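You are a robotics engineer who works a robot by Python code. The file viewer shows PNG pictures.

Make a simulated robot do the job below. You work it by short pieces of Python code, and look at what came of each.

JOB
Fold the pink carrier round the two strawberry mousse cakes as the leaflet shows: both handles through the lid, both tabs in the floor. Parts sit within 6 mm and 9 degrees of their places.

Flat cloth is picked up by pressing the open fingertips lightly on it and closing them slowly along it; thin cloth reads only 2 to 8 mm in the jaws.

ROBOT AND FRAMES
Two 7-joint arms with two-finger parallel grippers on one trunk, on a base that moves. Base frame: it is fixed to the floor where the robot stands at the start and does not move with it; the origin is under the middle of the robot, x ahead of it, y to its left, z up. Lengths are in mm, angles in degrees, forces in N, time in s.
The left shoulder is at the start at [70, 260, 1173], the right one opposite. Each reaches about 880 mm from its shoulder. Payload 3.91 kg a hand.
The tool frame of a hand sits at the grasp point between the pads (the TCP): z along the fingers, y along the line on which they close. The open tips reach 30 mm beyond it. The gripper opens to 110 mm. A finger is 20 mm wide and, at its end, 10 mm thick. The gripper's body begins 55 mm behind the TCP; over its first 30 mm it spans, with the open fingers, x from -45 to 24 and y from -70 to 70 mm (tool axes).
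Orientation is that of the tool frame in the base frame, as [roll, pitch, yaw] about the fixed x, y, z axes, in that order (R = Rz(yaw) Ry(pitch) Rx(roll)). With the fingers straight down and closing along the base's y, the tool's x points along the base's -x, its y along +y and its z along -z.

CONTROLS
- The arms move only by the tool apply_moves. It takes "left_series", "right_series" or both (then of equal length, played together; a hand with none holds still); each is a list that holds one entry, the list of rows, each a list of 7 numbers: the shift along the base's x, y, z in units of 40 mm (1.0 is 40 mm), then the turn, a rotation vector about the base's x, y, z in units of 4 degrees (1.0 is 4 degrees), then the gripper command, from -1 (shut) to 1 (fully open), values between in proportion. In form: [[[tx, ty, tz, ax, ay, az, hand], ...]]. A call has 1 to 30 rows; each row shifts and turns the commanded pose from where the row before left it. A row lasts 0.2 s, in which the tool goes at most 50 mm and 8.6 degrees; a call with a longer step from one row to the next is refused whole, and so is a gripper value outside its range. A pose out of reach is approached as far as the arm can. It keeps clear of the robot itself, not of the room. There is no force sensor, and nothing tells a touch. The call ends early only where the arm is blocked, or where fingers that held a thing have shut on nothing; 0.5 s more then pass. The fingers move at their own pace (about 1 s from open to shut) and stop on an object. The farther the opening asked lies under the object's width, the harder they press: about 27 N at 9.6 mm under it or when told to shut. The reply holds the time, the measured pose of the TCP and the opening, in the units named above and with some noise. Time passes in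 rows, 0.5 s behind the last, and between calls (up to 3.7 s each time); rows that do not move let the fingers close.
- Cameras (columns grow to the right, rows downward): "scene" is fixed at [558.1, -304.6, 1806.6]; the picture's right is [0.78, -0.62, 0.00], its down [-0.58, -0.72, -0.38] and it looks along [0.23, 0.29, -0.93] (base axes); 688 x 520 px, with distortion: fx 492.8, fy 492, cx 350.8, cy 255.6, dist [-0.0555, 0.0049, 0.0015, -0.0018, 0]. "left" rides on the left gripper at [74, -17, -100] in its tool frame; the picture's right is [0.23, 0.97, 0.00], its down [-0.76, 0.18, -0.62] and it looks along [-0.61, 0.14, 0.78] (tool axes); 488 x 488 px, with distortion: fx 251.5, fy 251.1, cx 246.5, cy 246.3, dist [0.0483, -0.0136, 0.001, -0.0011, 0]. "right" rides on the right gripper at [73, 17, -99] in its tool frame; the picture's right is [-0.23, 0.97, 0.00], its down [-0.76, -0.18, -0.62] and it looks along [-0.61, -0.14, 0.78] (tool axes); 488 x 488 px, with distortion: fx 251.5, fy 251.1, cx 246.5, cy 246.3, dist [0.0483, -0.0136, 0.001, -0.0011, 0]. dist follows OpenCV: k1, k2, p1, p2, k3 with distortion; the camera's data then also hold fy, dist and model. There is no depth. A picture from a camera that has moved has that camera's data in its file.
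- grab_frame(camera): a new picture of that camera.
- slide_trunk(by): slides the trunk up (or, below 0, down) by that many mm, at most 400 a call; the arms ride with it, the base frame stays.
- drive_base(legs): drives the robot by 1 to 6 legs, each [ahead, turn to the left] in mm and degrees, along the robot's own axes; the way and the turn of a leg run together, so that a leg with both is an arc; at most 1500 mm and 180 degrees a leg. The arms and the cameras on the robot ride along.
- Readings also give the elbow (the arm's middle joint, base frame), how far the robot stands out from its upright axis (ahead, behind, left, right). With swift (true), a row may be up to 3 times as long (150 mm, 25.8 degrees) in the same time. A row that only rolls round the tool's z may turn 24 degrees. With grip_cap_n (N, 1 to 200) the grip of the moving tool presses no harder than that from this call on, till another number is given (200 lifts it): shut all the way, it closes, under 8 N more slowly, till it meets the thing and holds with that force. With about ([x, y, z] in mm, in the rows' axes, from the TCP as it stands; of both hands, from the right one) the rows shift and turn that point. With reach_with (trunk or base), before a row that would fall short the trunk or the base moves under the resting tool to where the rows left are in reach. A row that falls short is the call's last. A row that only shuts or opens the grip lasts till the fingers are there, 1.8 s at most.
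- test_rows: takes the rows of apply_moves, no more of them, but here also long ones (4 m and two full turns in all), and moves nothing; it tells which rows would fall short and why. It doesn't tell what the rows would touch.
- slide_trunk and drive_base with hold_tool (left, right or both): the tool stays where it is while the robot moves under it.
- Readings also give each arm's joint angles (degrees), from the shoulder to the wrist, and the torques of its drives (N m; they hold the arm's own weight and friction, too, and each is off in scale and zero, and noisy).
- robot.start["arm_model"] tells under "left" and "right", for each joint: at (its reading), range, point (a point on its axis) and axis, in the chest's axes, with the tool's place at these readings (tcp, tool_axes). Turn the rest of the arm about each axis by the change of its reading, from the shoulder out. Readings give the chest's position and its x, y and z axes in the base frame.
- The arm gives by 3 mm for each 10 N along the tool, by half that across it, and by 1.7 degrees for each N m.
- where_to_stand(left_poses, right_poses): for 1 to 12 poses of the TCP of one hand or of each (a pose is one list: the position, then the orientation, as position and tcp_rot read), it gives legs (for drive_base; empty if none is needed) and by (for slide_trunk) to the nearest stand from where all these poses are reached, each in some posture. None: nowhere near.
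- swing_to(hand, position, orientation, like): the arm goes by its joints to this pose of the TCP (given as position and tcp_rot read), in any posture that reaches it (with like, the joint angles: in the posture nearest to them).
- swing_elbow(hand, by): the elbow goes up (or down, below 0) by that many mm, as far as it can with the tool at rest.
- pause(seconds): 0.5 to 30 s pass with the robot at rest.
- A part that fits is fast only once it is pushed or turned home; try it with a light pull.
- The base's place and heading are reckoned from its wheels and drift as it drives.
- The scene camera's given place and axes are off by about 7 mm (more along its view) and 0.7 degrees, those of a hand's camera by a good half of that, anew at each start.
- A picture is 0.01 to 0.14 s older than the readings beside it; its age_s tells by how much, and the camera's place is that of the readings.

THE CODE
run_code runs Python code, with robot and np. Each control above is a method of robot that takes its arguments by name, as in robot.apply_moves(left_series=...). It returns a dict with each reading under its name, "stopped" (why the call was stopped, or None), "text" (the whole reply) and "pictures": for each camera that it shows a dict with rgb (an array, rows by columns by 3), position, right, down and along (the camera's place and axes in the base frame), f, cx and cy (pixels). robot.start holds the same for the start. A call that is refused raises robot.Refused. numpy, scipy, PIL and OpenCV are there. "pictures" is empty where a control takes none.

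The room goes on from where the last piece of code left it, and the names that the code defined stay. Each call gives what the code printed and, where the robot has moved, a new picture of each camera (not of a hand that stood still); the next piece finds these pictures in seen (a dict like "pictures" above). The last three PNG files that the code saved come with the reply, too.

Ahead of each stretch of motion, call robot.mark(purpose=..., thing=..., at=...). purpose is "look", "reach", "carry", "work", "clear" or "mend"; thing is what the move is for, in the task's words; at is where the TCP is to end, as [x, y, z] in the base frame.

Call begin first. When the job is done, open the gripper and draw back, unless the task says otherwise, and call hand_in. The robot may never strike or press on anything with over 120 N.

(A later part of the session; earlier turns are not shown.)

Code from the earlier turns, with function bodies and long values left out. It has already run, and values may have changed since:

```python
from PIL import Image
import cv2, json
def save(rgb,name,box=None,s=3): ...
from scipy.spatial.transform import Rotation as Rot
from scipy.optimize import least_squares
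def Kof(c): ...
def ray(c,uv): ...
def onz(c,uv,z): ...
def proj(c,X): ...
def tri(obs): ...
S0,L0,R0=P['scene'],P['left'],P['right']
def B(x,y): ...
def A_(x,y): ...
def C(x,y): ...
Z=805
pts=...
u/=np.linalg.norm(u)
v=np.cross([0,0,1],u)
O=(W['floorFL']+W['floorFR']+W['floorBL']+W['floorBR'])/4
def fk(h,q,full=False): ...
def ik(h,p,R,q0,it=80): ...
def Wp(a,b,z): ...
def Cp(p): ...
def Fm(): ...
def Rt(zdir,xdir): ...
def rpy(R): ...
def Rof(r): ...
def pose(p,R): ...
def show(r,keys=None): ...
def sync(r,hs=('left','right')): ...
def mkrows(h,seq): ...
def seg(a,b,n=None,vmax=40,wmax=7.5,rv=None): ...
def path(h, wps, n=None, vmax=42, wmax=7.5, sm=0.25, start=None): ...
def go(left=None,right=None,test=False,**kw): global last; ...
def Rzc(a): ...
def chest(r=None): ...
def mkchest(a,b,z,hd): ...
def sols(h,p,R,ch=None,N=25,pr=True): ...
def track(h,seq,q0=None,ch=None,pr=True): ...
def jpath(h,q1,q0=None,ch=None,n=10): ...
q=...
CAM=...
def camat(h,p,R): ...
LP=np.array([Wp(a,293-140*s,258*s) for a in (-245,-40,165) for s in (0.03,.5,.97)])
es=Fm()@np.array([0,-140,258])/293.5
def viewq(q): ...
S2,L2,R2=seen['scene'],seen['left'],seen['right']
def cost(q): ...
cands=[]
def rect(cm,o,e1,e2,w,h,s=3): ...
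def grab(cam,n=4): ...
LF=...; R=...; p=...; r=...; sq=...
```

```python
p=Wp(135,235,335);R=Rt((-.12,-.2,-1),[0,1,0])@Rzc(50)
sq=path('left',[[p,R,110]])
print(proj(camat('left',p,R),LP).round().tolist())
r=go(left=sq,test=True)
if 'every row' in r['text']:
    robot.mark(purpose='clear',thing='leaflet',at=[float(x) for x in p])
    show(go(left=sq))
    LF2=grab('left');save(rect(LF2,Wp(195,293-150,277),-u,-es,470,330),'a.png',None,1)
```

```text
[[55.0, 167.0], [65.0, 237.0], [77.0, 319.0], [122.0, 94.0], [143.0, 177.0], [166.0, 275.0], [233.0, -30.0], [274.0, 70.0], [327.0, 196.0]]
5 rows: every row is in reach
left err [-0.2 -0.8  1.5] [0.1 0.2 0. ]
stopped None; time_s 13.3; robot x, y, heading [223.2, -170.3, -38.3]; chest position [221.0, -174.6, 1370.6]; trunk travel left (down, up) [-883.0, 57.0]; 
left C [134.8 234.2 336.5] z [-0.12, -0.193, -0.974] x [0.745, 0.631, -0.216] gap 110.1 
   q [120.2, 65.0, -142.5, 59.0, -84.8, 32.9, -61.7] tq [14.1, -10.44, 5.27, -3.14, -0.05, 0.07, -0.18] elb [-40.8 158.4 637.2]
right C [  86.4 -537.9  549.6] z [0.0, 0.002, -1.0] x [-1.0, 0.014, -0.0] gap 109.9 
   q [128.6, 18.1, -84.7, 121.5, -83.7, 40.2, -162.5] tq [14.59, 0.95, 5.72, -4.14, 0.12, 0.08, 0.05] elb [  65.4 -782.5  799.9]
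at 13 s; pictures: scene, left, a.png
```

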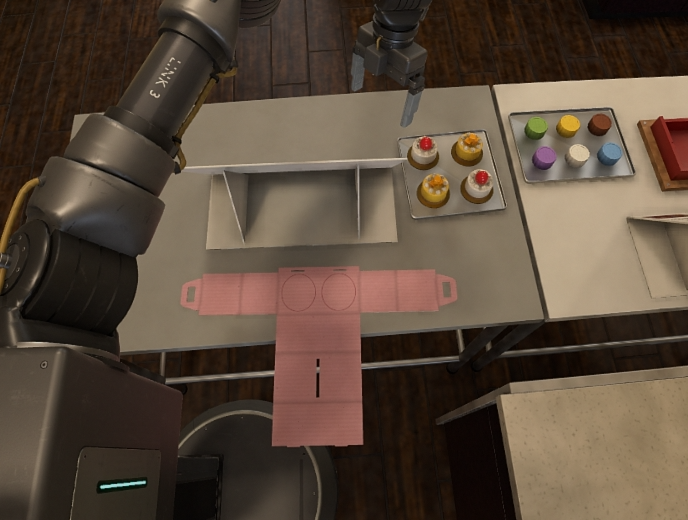

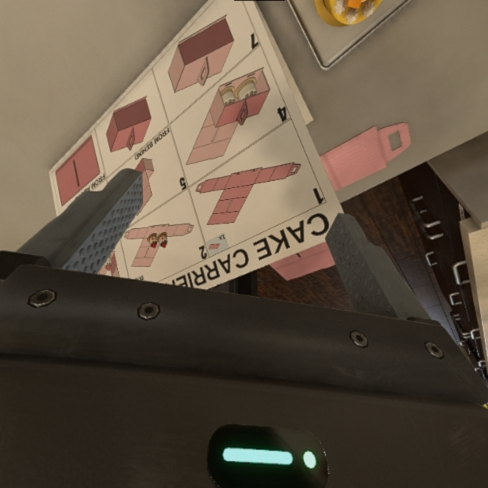

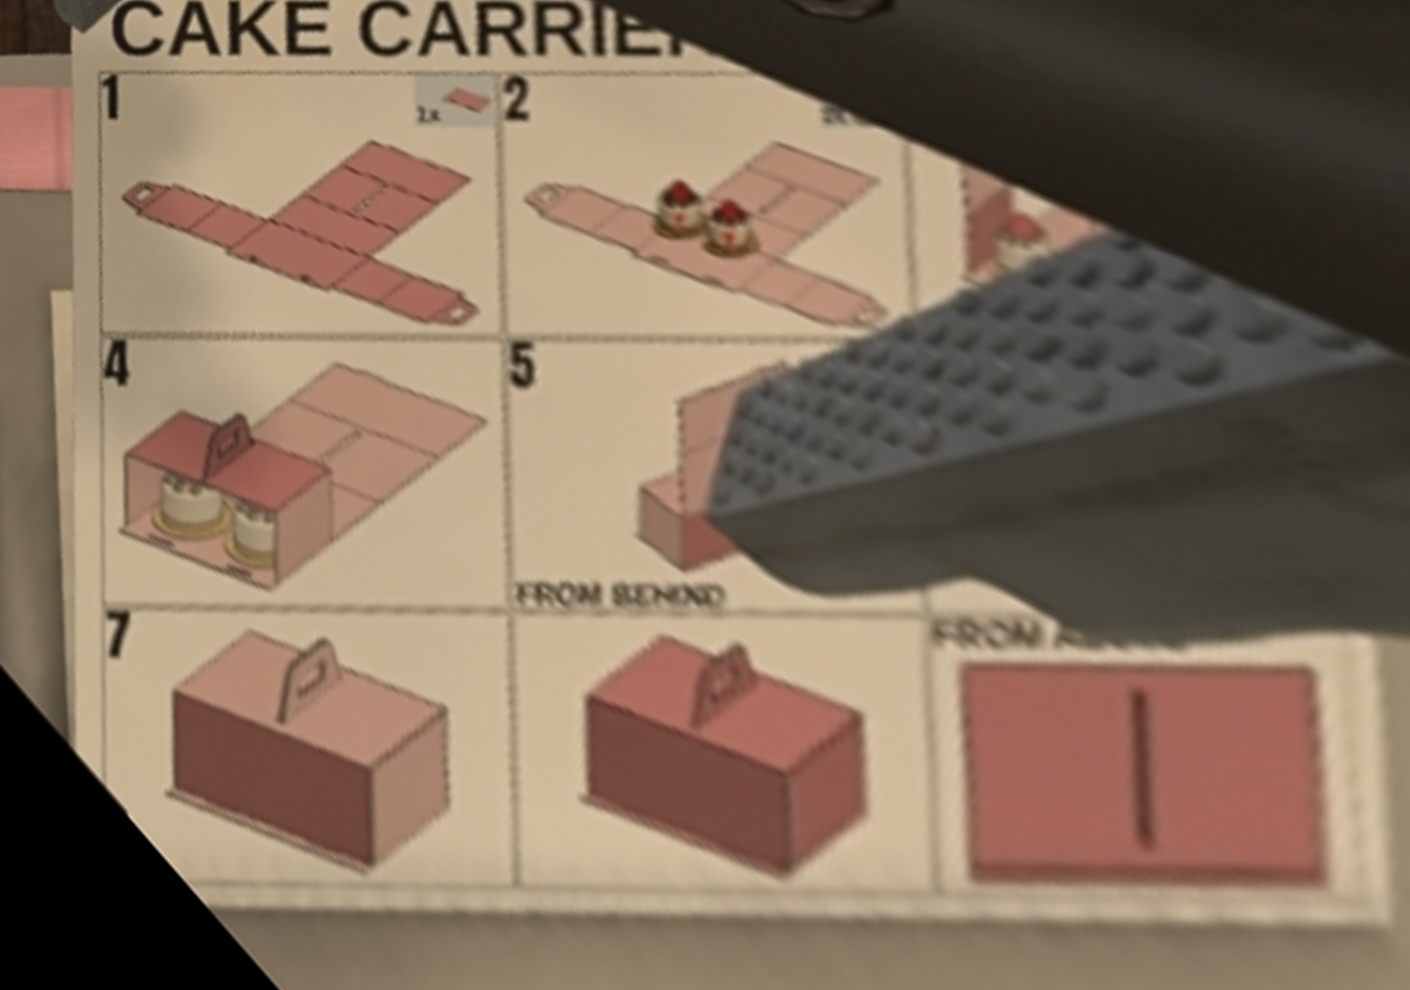

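```python
print('appliance',Cp(onz(R2,(240,272),972)),Cp(onz(R2,(160,285),972)))
for zc in (1150,):
  ch=mkchest(-20,-430,zc,90)
  for nm,h,p,R in [('cakeA','right',Wp(248,330,40),Rt([-.1,.45,-1],[0,-1,0])),('cakeB','right',Wp(368,239,40),Rt([0,.45,-1],[0,-1,0])),
                 ('putL','right',Wp(-43,-5,40),Rt([-.3,.35,-1],[1,-1,0])),('putR','right',Wp(43,-5,40),Rt([-.45,0,-1],[1,0,0])),
                 ('wingL','left',Wp(-240,-5,30),Rt([0,0,-1],[-1,0,0])),('wingL2','left',Wp(-150,-5,130),Rt([1,0,-.2],[0,0,1])),('wingL2b','left',Wp(-150,-5,130),Rt([1,0,-.2],[0,0,-1])),
                 ('strap','left',Wp(-90,-275,0),Rt([1,0,0],[0,-1,0])),('strap2','left',Wp(-90,80,90),Rt([1,0,0],[0,-1,0]))]:
    print(nm,zc);_=sols(h,p,R,ch,N=14)
```

```text
appliance [ 470.6 -652.4  167. ] [ 464.6 -881.   167. ]
cakeA 1150
[ 78.  21. -71.  42. -66. -20. 102.] elb [347.  -2. 281.] j5 [298. 227. 278.] m 18
[ 74.  20. -55.  40. -68. -31.  94.] elb [343.  -4. 262.] j5 [311. 227. 270.] m 16
[ 70.  18. -39.  40. -69. -43.  85.] elb [337.  -8. 241.] j5 [323. 225. 257.] m 15
[ 51.  -1.   8.  60.  -2. -87.  -2.] elb [235. -47. 131.] j5 [259. 180. 185.] m 22
[ 53.   2.  10.  57. -31. -85.  24.] elb [259. -42. 139.] j5 [294. 185. 186.] m 25
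[ 70. -14.  41.  41.  68. -55. -84.] elb [171.  -2. 239.] j5 [206. 228. 256.] m 9
[  90.  -14.  110.   47.   59.   -5. -124.] elb [176.  14. 335.] j5 [267. 224. 285.] m 9
cakeB 1150
[ 65.  41. -52.  72. -79. -33. 106.] elb [469. -78. 237.] j5 [409. 145. 277.] m 5
[  45.   11.   -7.   75.   71. -103.  -67.] elb [306. -77. 101.] j5 [298. 142. 186.] m 12
[  40.    3.   21.   84.  -14. -100.   -7.] elb [273. -98.  73.] j5 [358.  97. 170.] m 15
[  45.    2.   35.   78.  -59. -102.   24.] elb [271. -76.  95.] j5 [399. 104. 170.] m 13
[  74.  -15.   70.   71.   83.  -38. -137.] elb [172.   2. 255.] j5 [335. 168. 283.] m 1
putL 1150
[  98.    1. -113.  120.  -59.  -28.  159.] elb [215.  16. 385.] j5 [ 14. -57. 289.] m 13
[ 84.   4. -96. 118. -79. -32. 156.] elb [238.  17. 303.] j5 [ 14. -51. 289.] m 5
putR 1150
[ 114.   10. -146.  121.  -10.   -4.   97.] elb [286.  -7. 476.] j5 [152.   1. 284.] m 1
[ 76.  27. -83. 119. -72. -11.  87.] elb [385. -19. 261.] j5 [153.   9. 283.] m 12
wingL 1150
[ 110.   25. -135.  124.  -50.   -3.   91.] elb [-418.  -22.  448.] j5 [-240.   -1.  297.] m 12
[  98.   32. -114.  123.  -70.   -5.   89.] elb [-458.  -26.  379.] j5 [-240.    2.  297.] m 14
wingL2 1150
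[  89.   55. -126.  120.   11.   24. -116.] elb [-576. -124.  324.] j5 [-403.  -34.  195.] m 21
[  27.   42.  -23.  119.  -60.   20. -127.] elb [-525. -203.  101.] j5 [-405.  -26.  197.] m 24
wingL2b 1150
[  97.   50. -141.  120.   22.   24.   66.] elb [-559. -103.  354.] j5 [-403.  -33.  193.] m 6
[ 47.  57. -62. 120. -28.  23.  58.] elb [-582. -182.  198.] j5 [-403.  -31.  197.] m 24
[ 31.  47. -32. 119. -51.  21.  54.] elb [-546. -200.  127.] j5 [-404.  -28.  198.] m 25
[ 23.  28.  -3. 117. -83.  16.  50.] elb [-455. -198.   50.] j5 [-407.  -21.  195.] m 1
strap 1150
[  42.   47. -133.  129.   29.   15.  105.] elb [-544. -194.  128.] j5 [-355. -280.   19.] m 14
[  1.  53. -71. 129. -12.  15. 103.] elb [-566. -346.   96.] j5 [-355. -280.   20.] m 15
[-21.  41. -32. 129. -41.  15. 102.] elb [-516. -444.   60.] j5 [-355. -279.   19.] m 15
[-29.  18.  -1. 129. -78.  13. 101.] elb [-394. -509.   15.] j5 [-355. -278.   17.] m 6
[164. 134. 138. 129. -32.  15. 102.] elb [-537. -417.   71.] j5 [-355. -279.   19.] m 6
strap2 1150
[  68.   41. -105.   96.   14.   36.  156.] elb [-508.  -81.  224.] j5 [-343.   39.  108.] m 16
[ 35.  30. -35.  92. -54.  29. 127.] elb [-454. -148.   83.] j5 [-348.   58.  120.] m 30
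at 13 s; pictures: none, as the robot has not moved
```

```python
p=Wp(125,-190,400);R=Rt((0,0,-1),[0,1,0])
sq=path('left',[[Wp(175,50,390),Rt((0,0,-1),[.3,1,0]),110],[p,R,110]])
r=go(left=sq,test=True)
if 'every row' in r['text']:
    robot.mark(purpose='clear',thing='leaflet',at=[float(x) for x in p])
    go(left=sq);L3=grab('left')
    robot.mark(purpose='reach',thing='pink carrier',at=[float(x) for x in Wp(-265,-25,400)])
    last=robot.drive_base(legs=[[255,0],[0,91]]);sync(last);show(last);print(Cp(last['chest position']))
```

```text
12 rows: every row is in reach
left err [-1.6 -3.3  1.2] [-0.1  0.1 -0. ]
stopped None; time_s 22.0; robot x, y, heading [422.5, -334.1, 54.9]; chest position [422.2, -332.7, 1373.3]; trunk travel left (down, up) [-883.0, 57.0]; 
left C [-290.5  -40.1  401.5] z [0.004, -0.002, -1.0] x [-0.998, -0.056, -0.003] gap 110.1 
   q [125.0, 37.0, -116.7, 133.3, -67.8, 17.0, 94.0] tq [16.32, -2.57, 6.07, -2.5, 0.18, -0.09, -0.04] elb [-510.1 -113.2  738.2]
right C [ 56.9 -57.3 550.9] z [0.002, 0.0, -1.0] x [0.04, -0.999, 0.0] gap 109.9 
   q [128.5, 18.1, -84.8, 121.5, -83.7, 40.0, -162.5] tq [14.56, 0.89, 5.67, -4.16, 0.12, 0.08, 0.05] elb [302.1 -67.7 800.7]
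[ -28.6 -434.7  568.3]
at 22 s; pictures: scene, right, left
```

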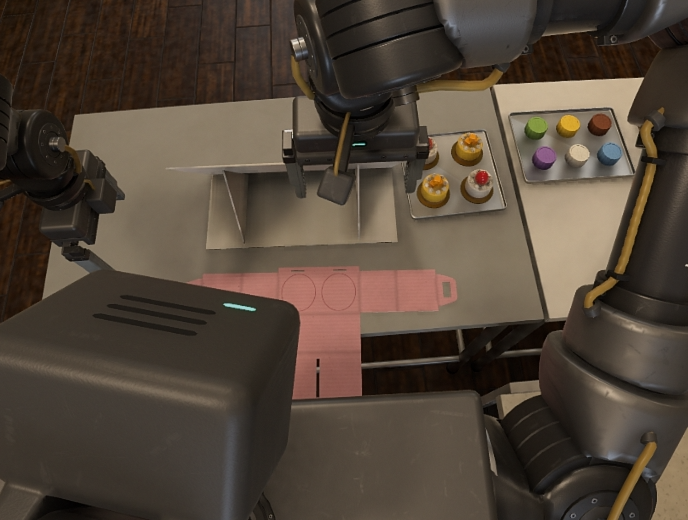

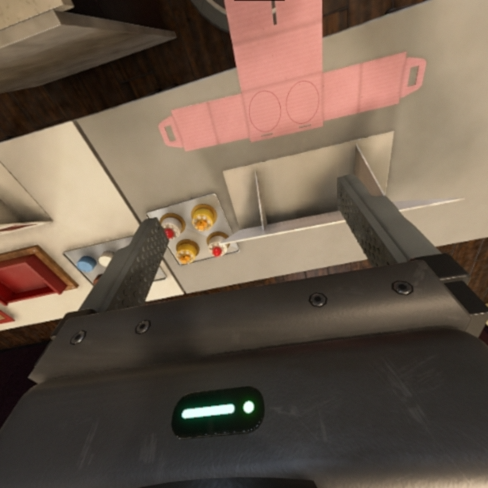

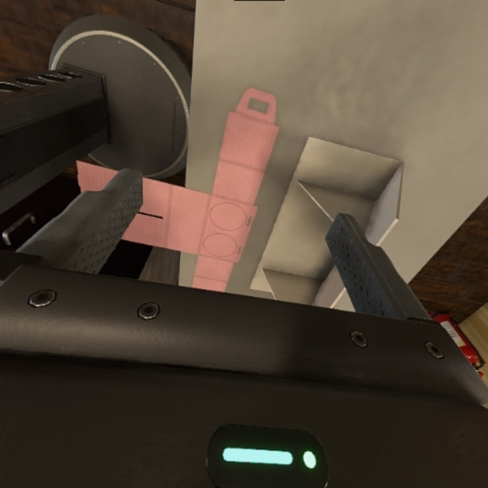

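```python
FR={}
def snap(name,cams=('left','right','scene'),n=4):
    for cm in cams:
        FR[name+'_'+cm]=grab(cm,n);FR[name+'_'+cm]['cam']=cm
snap('hi',('left','right'))
robot.mark(purpose='reach',thing='strawberry mousse cake',at=[float(x) for x in Wp(57,-57,350)])
last=robot.slide_trunk(by=-200);sync(last);show(last)
snap('lo')
save(FR['lo_left']['rgb'],'a.png',(0,0,488,330),3);save(FR['lo_right']['rgb'],'b.png',(0,0,488,330),3)
r=robot.grab_frame(camera='left');print(r.keys(),r['text'])
```

```text
stopped None; time_s 25.0; robot x, y, heading [422.5, -334.1, 54.9]; chest position [421.2, -332.1, 1172.8]; trunk travel left (down, up) [-683.0, 257.0]; 
left C [-290.   -39.4  202.4] z [0.004, -0.002, -1.0] x [-0.998, -0.056, -0.003] gap 110.1 
   q [125.2, 36.9, -116.8, 133.2, -67.8, 17.2, 94.0] tq [16.68, -3.14, 5.2, -2.3, 0.33, -0.17, -0.06] elb [-508.2 -112.2  537.4]
right C [ 56.9 -57.4 350.4] z [0.002, 0.0, -1.0] x [0.04, -0.999, 0.0] gap 109.9 
   q [128.5, 18.1, -84.7, 121.4, -83.8, 40.0, -162.6] tq [14.3, 0.9, 5.37, -4.03, 0.15, 0.03, 0.09] elb [305.2 -65.8 601.2]
dict_keys(['stopped', 'text', 'taken', 'pictures']) taken
at 25 s; pictures: scene, right, left, a.png, b.png
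```

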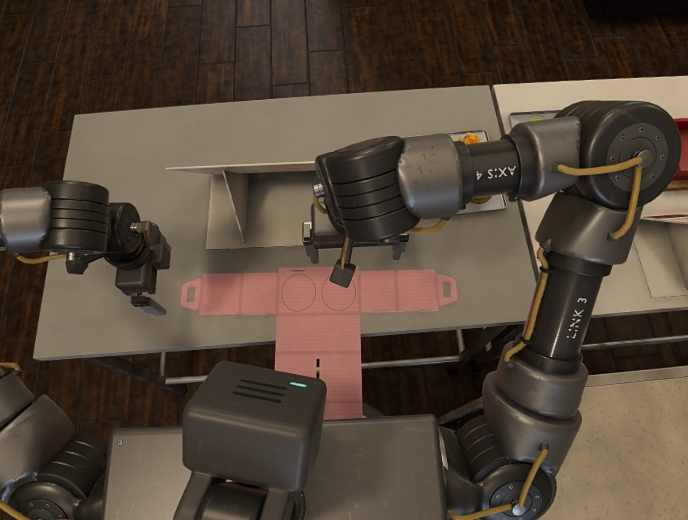

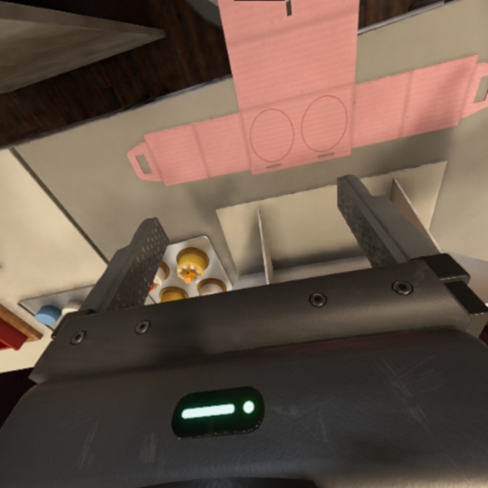

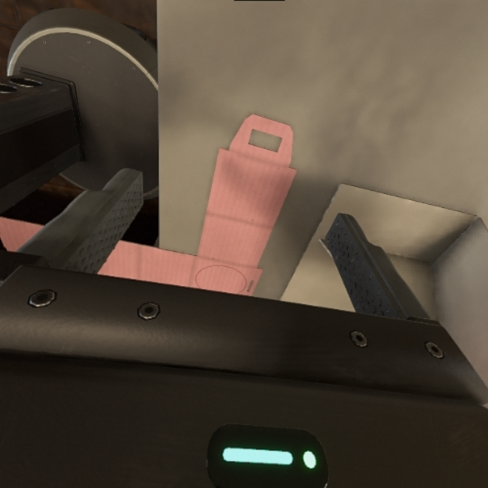

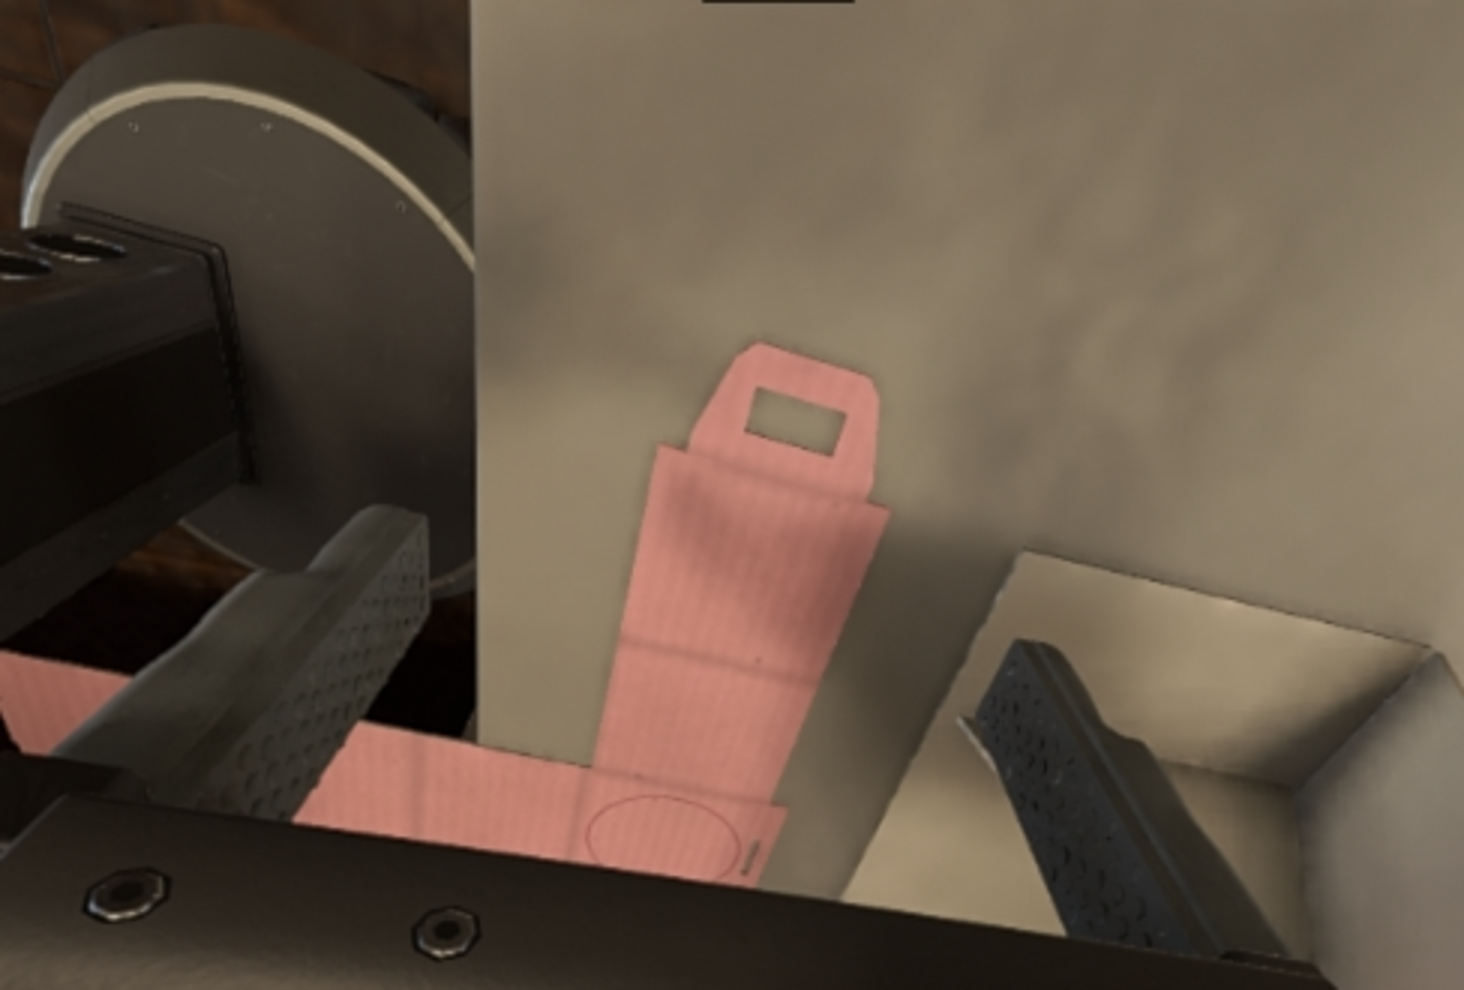

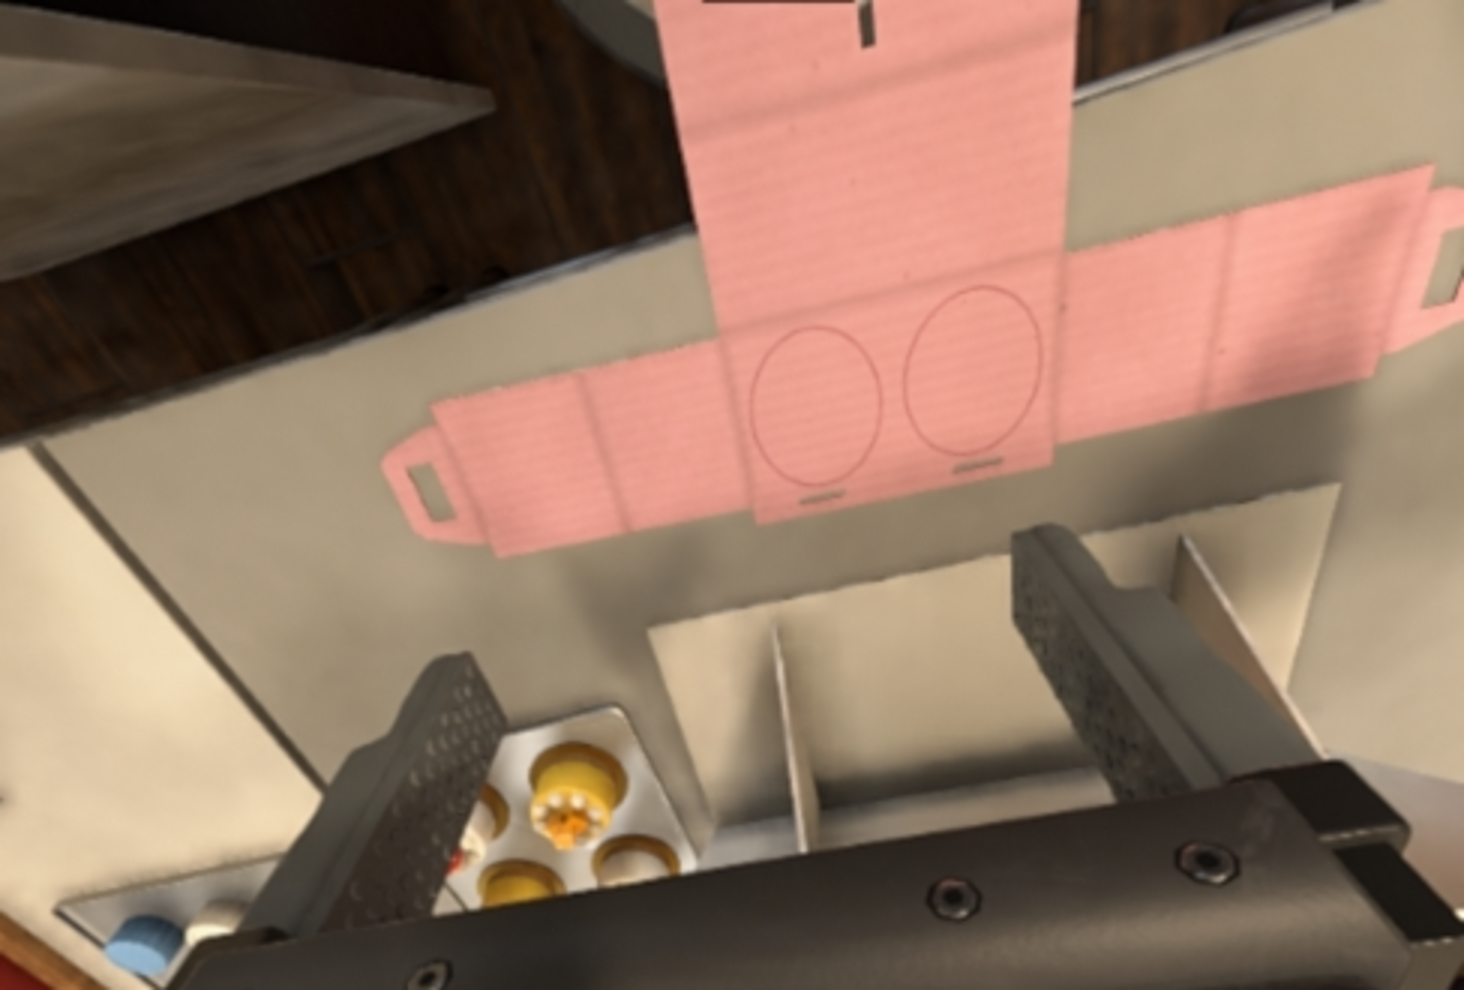

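```python
for h in ('left','right'):
    cm=camat(h,np.zeros(3),np.eye(3));print(h,CAM[h][0],(proj(cm,[[10,-55,30],[-10,-55,30],[10,55,30],[-10,55,30]])*3+1).round().tolist())
def top(cm,u0,u1,v0,v1,z=0,s=2): return rect(cm,Wp(u0,v1,z),u,-v,u1-u0,v1-v0,s)
ims=[top(FR[k],-330,330,-90,80) for k in ('hi_left','lo_left','hi_right','lo_right')]
for im in ims:
    for a in (-252,-166,-87.5,0,87.5,166,252):
        for b in (-51,41): cv2.drawMarker(im,(int((a+330)*2),int((80-b)*2)),(0,0,255),cv2.MARKER_CROSS,8)
save(np.vstack(ims),'a.png',None,1)
def crops(lst,name,s=8):
    ims=[np.array(Image.fromarray(np.clip(np.asarray(r)*g,0,255).astype(np.uint8)).crop(b).resize((int((b[2]-b[0])*s),int((b[3]-b[1])*s)),Image.BICUBIC)) for r,b,g in lst]
    save(np.hstack(ims),name,None,1)
crops([(FR['hi_left']['rgb'],(90,160,170,240),1.5),(FR['hi_left']['rgb'],(310,200,390,280),1.5)],'b.png')
crops([(FR['lo_right']['rgb'],(110,200,190,280),1.5),(FR['lo_right']['rgb'],(320,160,400,240),1.5)],'c.png')
```

```text
left [ 73.5 -16.8 -99.5] [[448.0, 518.0], [450.0, 615.0], [1022.0, 640.0], [979.0, 719.0]]
right [  74.    17.6 -100.1] [[458.0, 643.0], [501.0, 721.0], [1027.0, 521.0], [1026.0, 618.0]]
at 25 s; pictures: a.png, b.png, c.png
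```

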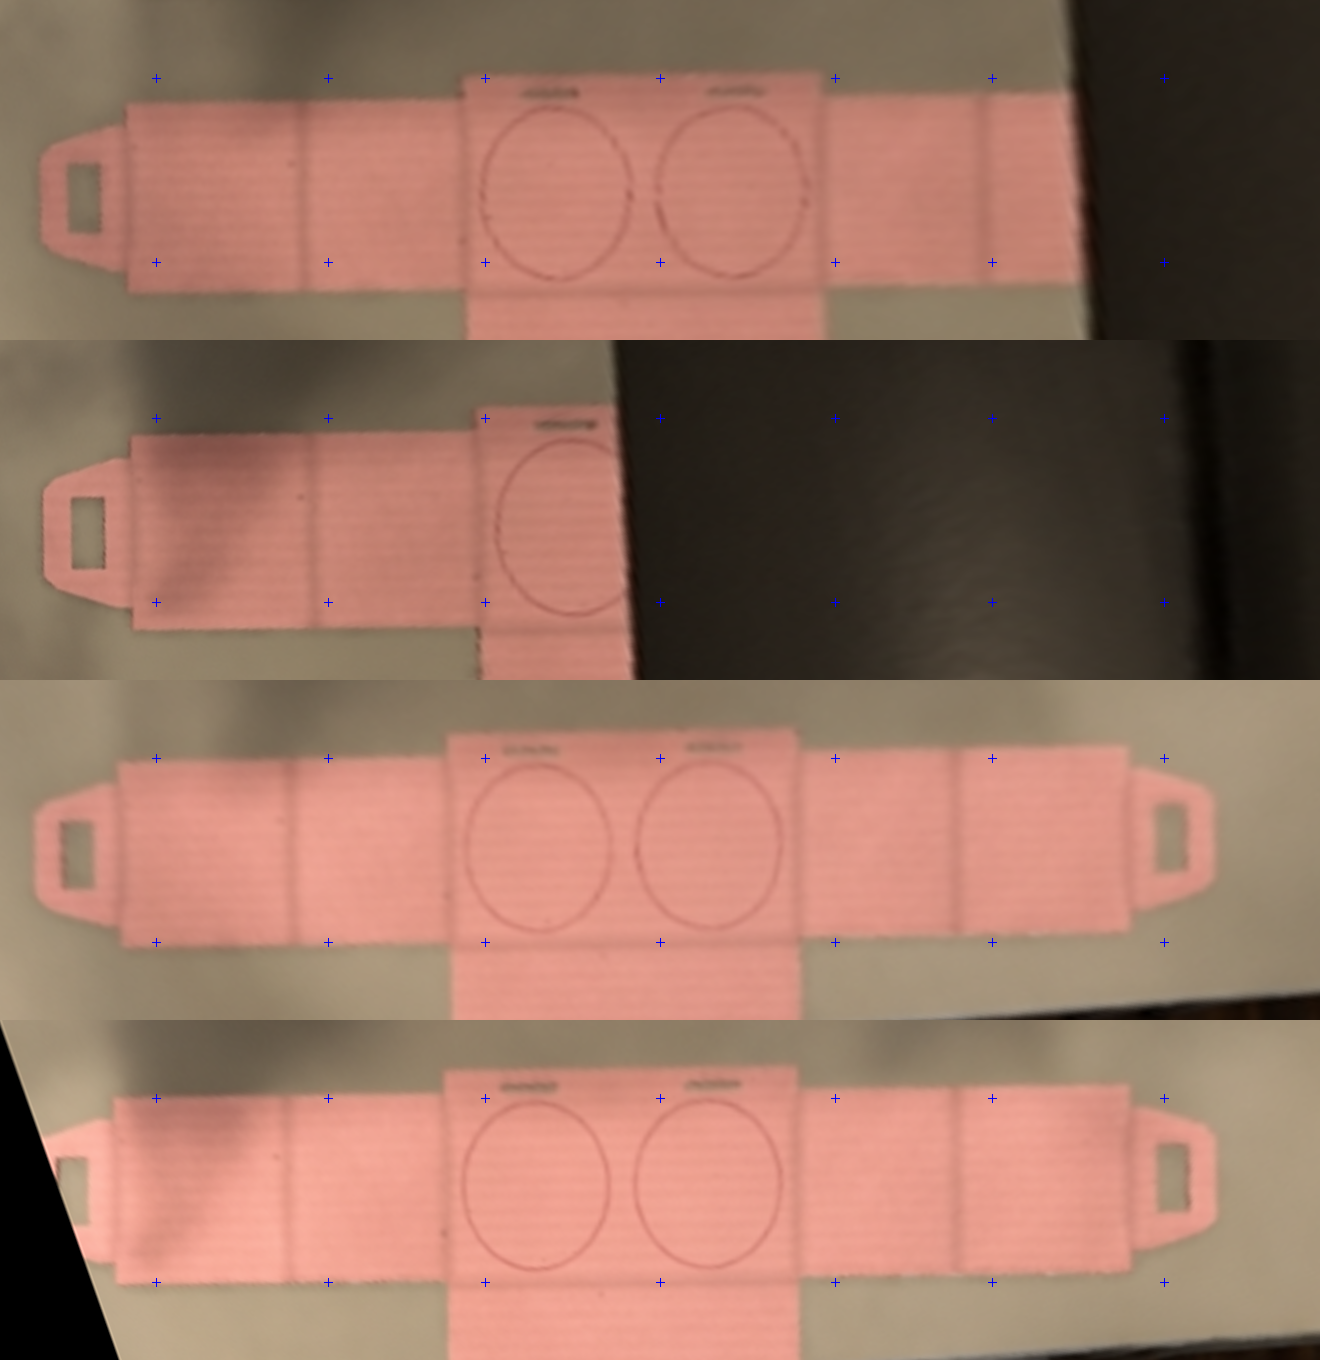

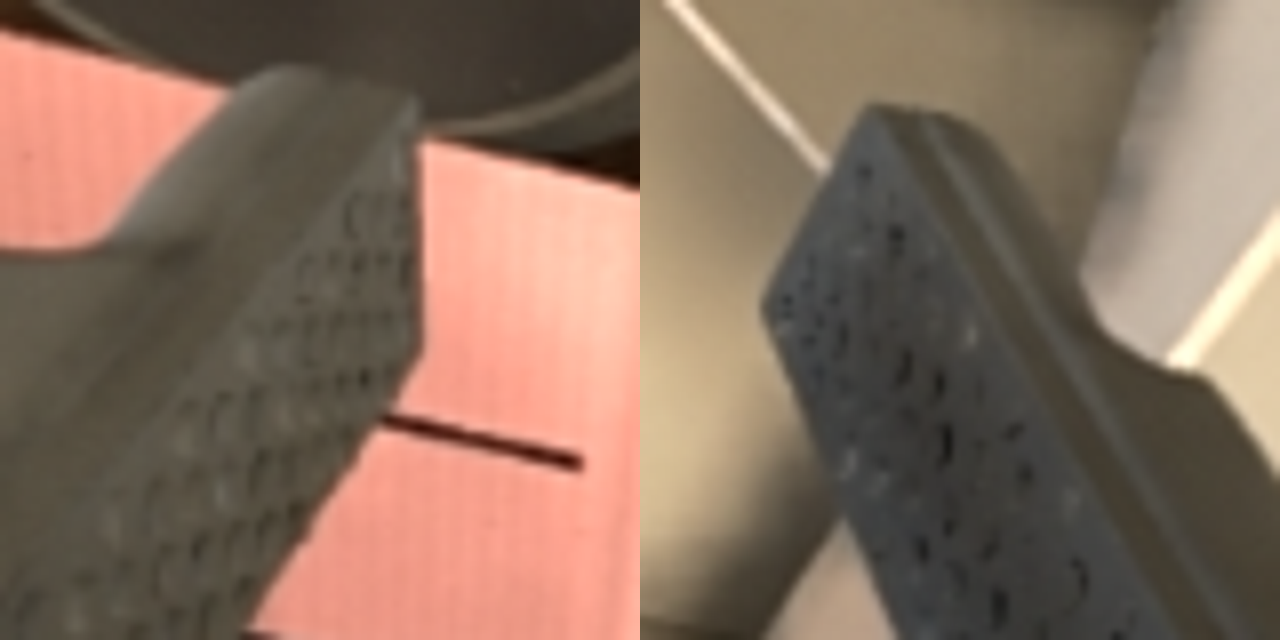

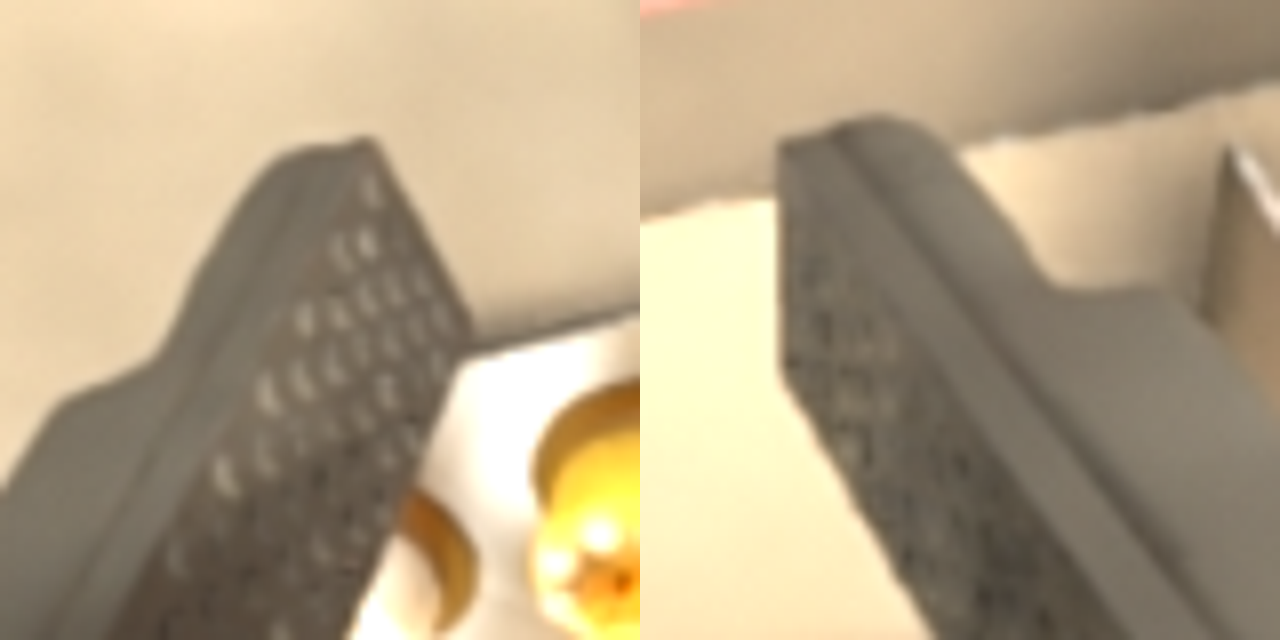

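```python
from scipy.ndimage import map_coordinates,gaussian_filter1d
TIP={'left':np.array([[90+419/8,160+96/8],[90+425/8,160+358/8],[310+228/8,200+102/8],[310+118/8,200+310/8]])-.5,
     'right':np.array([[110+374/8,200+135/8],[110+478/8,200+335/8],[320+136/8,160+140/8],[320+141/8,160+380/8]])-.5}
def corr(c,d):
    c=dict(c);M=np.array([c['right'],c['down'],c['along']],float);U,_,Vt=np.linalg.svd(M);M=U@Vt
    c['position']=c['position']+M.T@d[:3];c['right'],c['down'],c['along']=Rot.from_rotvec(d[3:],degrees=True).as_matrix()@M;return c
FR['s0_scene']=dict(S0,cam='scene')
O0,u0,v0=O.copy(),u.copy(),v.copy()
def segs(D):
    hw,vf,ww,we,he,h0,h1,hh,se=D;S=[]   # origin: middle of the wings; normal points out of the card
    for s in (-1,1):
        S+=[((s*100,ww),(s*245,ww),(0,1),14),((s*100,-ww),(s*245,-ww),(0,-1),14),((s*he,-14),(s*he,14),(s,0),6),
            ((s*h0,-11),(s*h0,11),(s,0),4),((s*h1,-11),(s*h1,11),(-s,0),4),((s*hw,-56),(s*hw,-88),(s,0),6),((s*we,41),(s*we,42),(s,0),1),((s*we,-41),(s*we,-42),(s,0),1)]
    S+=[((-80,vf),(80,vf),(0,1),14)]
    Pq=[];N=[]
    for a,b,n,k in S:
        for t in np.linspace(0,1,k):Pq.append(np.array(a)+(np.array(b)-a)*t);N.append(n)
    return np.array(Pq),np.array(N,float)
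def place(x,Q):
    a=np.radians(x[3]);uu=np.cos(a)*u0+np.sin(a)*v0;vv=np.cross([0,0,1],uu)
    return O0+x[0]*u0+x[1]*v0+np.array([0,0,x[2]])+Q[:,:1]*uu+Q[:,1:2]*vv
def edges(c,px,pn,R=3.):
    img=np.asarray(c['rgb'],float);pk=img[...,0]-img[...,1];out=[]
    for i,(p,q) in enumerate(zip(px,pn)):
        n=(q-p)/np.linalg.norm(q-p);ts=np.arange(-R,R+.01,.1);X=p+ts[:,None]*n
        if X.min()<3 or X[:,0].max()>img.shape[1]-3 or X[:,1].max()>img.shape[0]-3:continue
        f=map_coordinates(pk,[X[:,1],X[:,0]],order=1)
        if f[0]-f[-1]<25:continue
        k=np.argmax(f<(f[0]+f[-1])/2);out.append((i,X[k]-.05*n))
    return out
D0=np.array([87.5,57.5,46.3,252.5,295,265,282,17.5,-308])
def old(x,y): return O0+(x/2-330)*u0+(80-y/2)*v0
ini={'hi_left':[((-252.5,46.3),(127,103)),((-252.5,-46.3),(128,292)),((87.5,57.5),(824,72)),((87.5,-46.3),(826,287))],
'lo_left':[((-252.5,46.3),(132,95)),((-252.5,-46.3),(134,290)),((-87.5,57.5),(474,67)),((-87.5,-46.3),(479,287))],
'hi_right':[((-252.5,46.3),(119,82)),((-252.5,-46.3),(121,267)),((252.5,46.3),(1129,65)),((252.5,-46.3),(1131,251))],
'lo_right':[((-252.5,46.3),(114,78)),((-252.5,-46.3),(117,264)),((252.5,46.3),(1130,65)),((252.5,-46.3),(1131,252))]}
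Q,N=segs(D0);OBS={}
for k,l in ini.items():
    H=cv2.getPerspectiveTransform(np.float32([a for a,b in l]),np.float32([b for a,b in l]))
    f=lambda Q:proj(FR[k],[old(*p) for p in cv2.perspectiveTransform(Q[None],H)[0]])
    OBS[k]=edges(FR[k],f(Q),f(Q+N))
OBS['s0_scene']=edges(S0,proj(S0,place([0,-5,0,0],Q)),proj(S0,place([0,-5,0,0],Q+N)))
print({k:len(o) for k,o in OBS.items()})
def unpack(x):
    return x[:4],x[4:13],{'left':x[13:19],'right':x[19:25],'scene':x[25:31]},x[31:33],x[33:].reshape(-1,6)
def res(x,pr=False):
    ps,D,MC,tp,fn=unpack(x);Q,N=segs(D);r=[]
    for j,(k,o) in enumerate(OBS.items()):
        c=corr(corr(FR[k],MC[FR[k]['cam']]),fn[j]);i=[a for a,b in o];m=np.array([b for a,b in o])
        p=proj(c,place(ps,Q[i]));t=proj(c,place(ps,Q[i]+N[i][:,::-1]))-p;t/=np.linalg.norm(t,axis=1)[:,None]
        e=(m-p)[:,0]*t[:,1]-(m-p)[:,1]*t[:,0];r.append(e/.35)
        if pr:print(k,round(e.std(),2),np.round(fn[j],2).tolist())
        r.append(fn[j]/np.array([.7]*3+[.08]*3))
    for h in ('left','right'):
        c=corr(camat(h,np.zeros(3),np.eye(3)),MC[h]);a,z=tp
        e=(proj(c,[[a,-55,z],[-a,-55,z],[a,55,z],[-a,55,z]])-TIP[h]).ravel();r.append(e/.5);r.append(MC[h]/np.array([4]*3+[.5]*3))
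        if pr:print(h,e)
    r+=[MC['scene']/np.array([20]*3+[1.5]*3),(D-D0)/5,(tp-[9.3,29.7])/.7]
    return np.concatenate(r)
x0=np.r_[-17,-4,0,.8,D0,np.zeros(18),9.3,29.7,np.zeros(6*len(OBS))]
sol=least_squares(res,x0,loss='soft_l1',f_scale=2);res(sol.x,True)
sd=np.sqrt(np.diag(np.linalg.inv(sol.jac.T@sol.jac)))
print(unpack(sol.x)[:4]);print(sd[:13])
```

```text
{'hi_left': 90, 'lo_left': 55, 'hi_right': 114, 'lo_right': 104, 's0_scene': 111}
hi_left 0.12 [0.1, 0.25, 0.18, 0.02, -0.03, 0.02]
lo_left 0.1 [0.32, -0.27, 0.39, -0.02, 0.01, -0.01]
hi_right 0.11 [0.07, 0.22, -0.13, 0.02, 0.03, -0.07]
lo_right 0.11 [0.03, -0.36, -0.58, -0.03, -0.03, 0.1]
s0_scene 0.11 [-0.01, 0.01, -0.0, -0.0, 0.0, 0.0]
left [-0.2 -0.2  0.1 -0.1  0.1  0.1 -0.1  0.3]
right [-0.   0.1  0.1 -0.6  0.   0.3 -0.2  0.1]
(array([-20.3, -11.9,  14.7,   0.6]), array([  86.1,   57.3,   45.8,  249.3,  290.7,  261.7,  277.5,   17.5, -308. ]), {'left': array([ 1.5,  0. ,  3.2,  0. , -0.3, -0.3]), 'right': array([ 0.3,  1. , -7.1, -0.4,  0. , -0.2]), 'scene': array([-5.3,  8.1, -1.8, -0.4,  0.9,  0.5])}, array([ 9.8, 29.8]))
[0.6 1.1 1.4 0.1 0.2 0.2 0.1 0.5 0.6 0.5 0.6 5.  5. ]
at 25 s; pictures: none, as the robot has not moved
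```

```python
def adopt(x):
    global O,u,v,Z,MC,D
    ps,D,MC,tp,fn=unpack(x);O=place(ps,np.zeros((1,2)))[0];u=place(ps,np.array([[1.,0]]))[0]-O;v=np.cross([0,0,1],u);Z=O[2]
adopt(sol.x)
def cc(k,cam=None):
    c=FR[k] if isinstance(k,str) else k;return corr(c,MC[cam or c['cam']])
Sc=cc('s0_scene')
def prof(c,a,b,wd,n=None):
    a=np.array(a,float);b=np.array(b,float);L=np.linalg.norm(b-a);d=(b-a)/L;nn=np.array([-d[1],d[0]])
    ts=np.arange(0,L,.1);ws=np.linspace(-wd,wd,15);Qq=a+ts[:,None,None]*d+ws[None,:,None]*nn
    X=O+Qq[...,:1]*u+Qq[...,1:]*v;p=proj(c,X.reshape(-1,3));return a+ts[:,None]*d,map_coordinates(np.asarray(c['rgb'],float)[...,0],[p[:,1],p[:,0]],order=1).reshape(len(ts),-1).mean(1)
def dark(c,a,b,wd):
    q,f=prof(c,a,b,wd);g=np.linspace(f[:10].mean(),f[-10:].mean(),len(f))-f;i=np.where(g>g.max()/2)[0];k=int(a[0]==b[0]);return np.round([q[i[0],k],(q[i[0],k]+q[i[-1],k])/2,q[i[-1],k]],1).tolist()
for k in ('s0_scene','hi_right','lo_right','hi_left','lo_left'):
    c=cc(k);print(k,'u:',[dark(c,(a-8,0),(a+8,0),25)[1] for a in (-249,-165,-86,86,165,249)],'v:',[dark(c,(-30,a-8),(-30,a+8),15)[1] for a in (-128,-227)],dark(c,(0,-56),(0,-40),10))
    print('   slots',dark(c,(-45,45),(-45,55),8),dark(c,(-66,49),(-22,49),.5),dark(c,(22,49),(66,49),.5),'slit',dark(c,(0,-222),(0,-133),1),dark(c,(-10,-150),(10,-150),3))
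q,f=prof(Sc,(0,-300),(0,-320),10);print('end',q[np.argmax(f<(f[0]+f[-1])/2)]);q,f=prof(Sc,(-45,-300),(-45,-320),8);print('tab',q[np.argmax(f<(f[0]+f[-1])/2)])
def K9(x,y): return (390+x/9-.5,120+y/9-.5)
print('boards',[Cp(onz(Sc,K9(*q),Z+2)) for q in [(298,326),(784,622),(392,659),(694,293)]])
hr=cc('hi_right')
for a,b in [((322,212),(217,252)),((826,519),(170,233))]:
    X,e=tri([(Sc,K9(*a)),(hr,b)]);print('berry',Cp(X),e)
print('stand',[Cp(onz(Sc,pts[k],Z)) for k in ('st1','st2','st3','st4')],Cp(tri([(Sc,A_(45,233)),(hr,(463,200))])[0]),Cp(tri([(Sc,A_(990,195)),(hr,(222,243))])[0]))
save(top(Sc,150,450,150,440,2,3),'a.png',None,1);save(top(Sc,-310,310,-330,120,0,2),'b.png',None,1)
```

```text
s0_scene u: [-248.4, -164.1, -86.4, 86.0, 164.0, 248.8] v: [-127.7, -225.0] [-51.8, -47.6, -43.5]
   slots [47.1, 48.9, 50.7] [-58.5, -44.8, -31.0] [31.3, 44.9, 58.5] slit [-214.8, -177.6, -140.5] [-2.5, 0.1, 2.6]
Traceback (most recent call last):
  File "code23", line 16, in <module>
    c=cc(k);print(k,'u:',[dark(c,(a-8,0),(a+8,0),25)[1] for a in (-249,-165,-86,86,165,249)],'v:',[dark(c,(-30,a-8),(-30,a+8),15)[1] for a in (-128,-227)],dark(c,(0,-56),(0,-40),10))
                                                                                                   ~~~~^^^^^^^^^^^^^^^^^^^^^^^^^^
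  File "code23", line 14, in dark
    q,f=prof(c,a,b,wd);g=np.linspace(f[:10].mean(),f[-10:].mean(),len(f))-f;i=np.where(g>g.max()/2)[0];k=int(a[0]==b[0]);return np.round([q[i[0],k],(q[i[0],k]+q[i[-1],k])/2,q[i[-1],k]],1).tolist()
                                                                                                                                            ~^^^
IndexError: index 0 is out of bounds for axis 0 with size 0
at 25 s; pictures: none, as the robot has not moved
```

```python
_dark=dark
def dark(*a):
    try:return _dark(*a)
    except Exception:return [np.nan]*3
for k in ('hi_right','lo_right','hi_left','lo_left'):
    c=cc(k);print(k,'u:',[dark(c,(a-8,0),(a+8,0),25)[1] for a in (-249,-165,-86,86,165,249)],'v:',[dark(c,(-30,a-8),(-30,a+8),15)[1] for a in (-128,-227)],dark(c,(0,-56),(0,-40),10))
    print('   slots',dark(c,(-45,45),(-45,55),8),dark(c,(-66,49),(-22,49),.5),dark(c,(22,49),(66,49),.5),'slit',dark(c,(-10,-146),(10,-146),3))
q,f=prof(Sc,(0,-295),(0,-315),10);print('end',q[np.argmax(f<(f[0]+f[-1])/2)]);q,f=prof(Sc,(-45,-295),(-45,-315),8);print('tab',q[np.argmax(f<(f[0]+f[-1])/2)])
def K9(x,y): return (390+x/9-.5,120+y/9-.5)
print('boards',[Cp(onz(Sc,K9(*q),Z+2)) for q in [(298,326),(784,622),(392,659),(694,293)]])
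hr=cc('hi_right')
for a,b in [((322,212),(217,252)),((826,519),(170,233))]:
    X,e=tri([(Sc,K9(*a)),(hr,b)]);print('berry',Cp(X),e)
print('stand',[Cp(onz(Sc,pts[k],Z)) for k in ('st1','st2','st3','st4')],Cp(tri([(Sc,A_(45,233)),(hr,(463,200))])[0]),Cp(tri([(Sc,A_(990,195)),(hr,(222,243))])[0]))
save(top(Sc,150,450,150,440,2,3),'a.png',None,1);save(top(Sc,-310,310,-330,120,0,2),'b.png',None,1)
```

```text
hi_right u: [-248.2, -164.1, -86.2, 86.1, 164.0, 248.6] v: [-128.0, nan] [-51.4, -48.0, -44.6]
   slots [46.3, 47.8, 49.4] [-58.7, -45.4, -32.0] [31.6, 45.0, 58.3] slit [-2.6, 0.4, 3.3]
lo_right u: [-247.9, -163.9, -86.2, 86.1, 164.1, 248.8] v: [-126.4, nan] [-49.7, -46.8, -43.9]
   slots [47.3, 49.4, 51.6] [-58.3, -44.6, -30.9] [32.1, 45.6, 59.1] slit [-3.0, -0.1, 2.8]
hi_left u: [-248.6, -164.6, -86.8, 85.8, 163.8, 242.4] v: [-128.2, -234.8] [-51.9, -48.3, -44.8]
   slots [46.2, 48.0, 49.8] [-57.0, -43.9, -30.8] [32.3, 45.2, 58.1] slit [-3.8, -0.6, 2.5]
lo_left u: [-248.0, -163.7, -85.5, 80.2, 172.6, 252.8] v: [-128.2, -228.2] [-54.2, -48.1, -42.0]
   slots [46.6, 48.5, 50.4] [-57.3, -43.2, -29.2] [27.2, 42.2, 57.2] slit [-8.6, -3.2, 2.1]
end [   0.  -304.1]
tab [ -45.  -305.8]
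boards [array([244.3, 332.3,   2. ]), array([361.8, 240.5,   2. ]), array([260.6, 231.5,   2. ]), array([349.9, 340.8,   2. ])]
berry [243.7 332.4  54. ] [0.8, 0.8]
berry [369.8 257.7  23.4] [0.1, 0.1]
stand [array([-247.3,  104.6,    0. ]), array([172.6, 112.2,   0. ]), array([171.8, 301.9,   0. ]), array([-252.3,  292. ,    0. ])] [-228.   128.8  287. ] [179.2 192.2 205.4]
at 25 s; pictures: a.png, b.png
```

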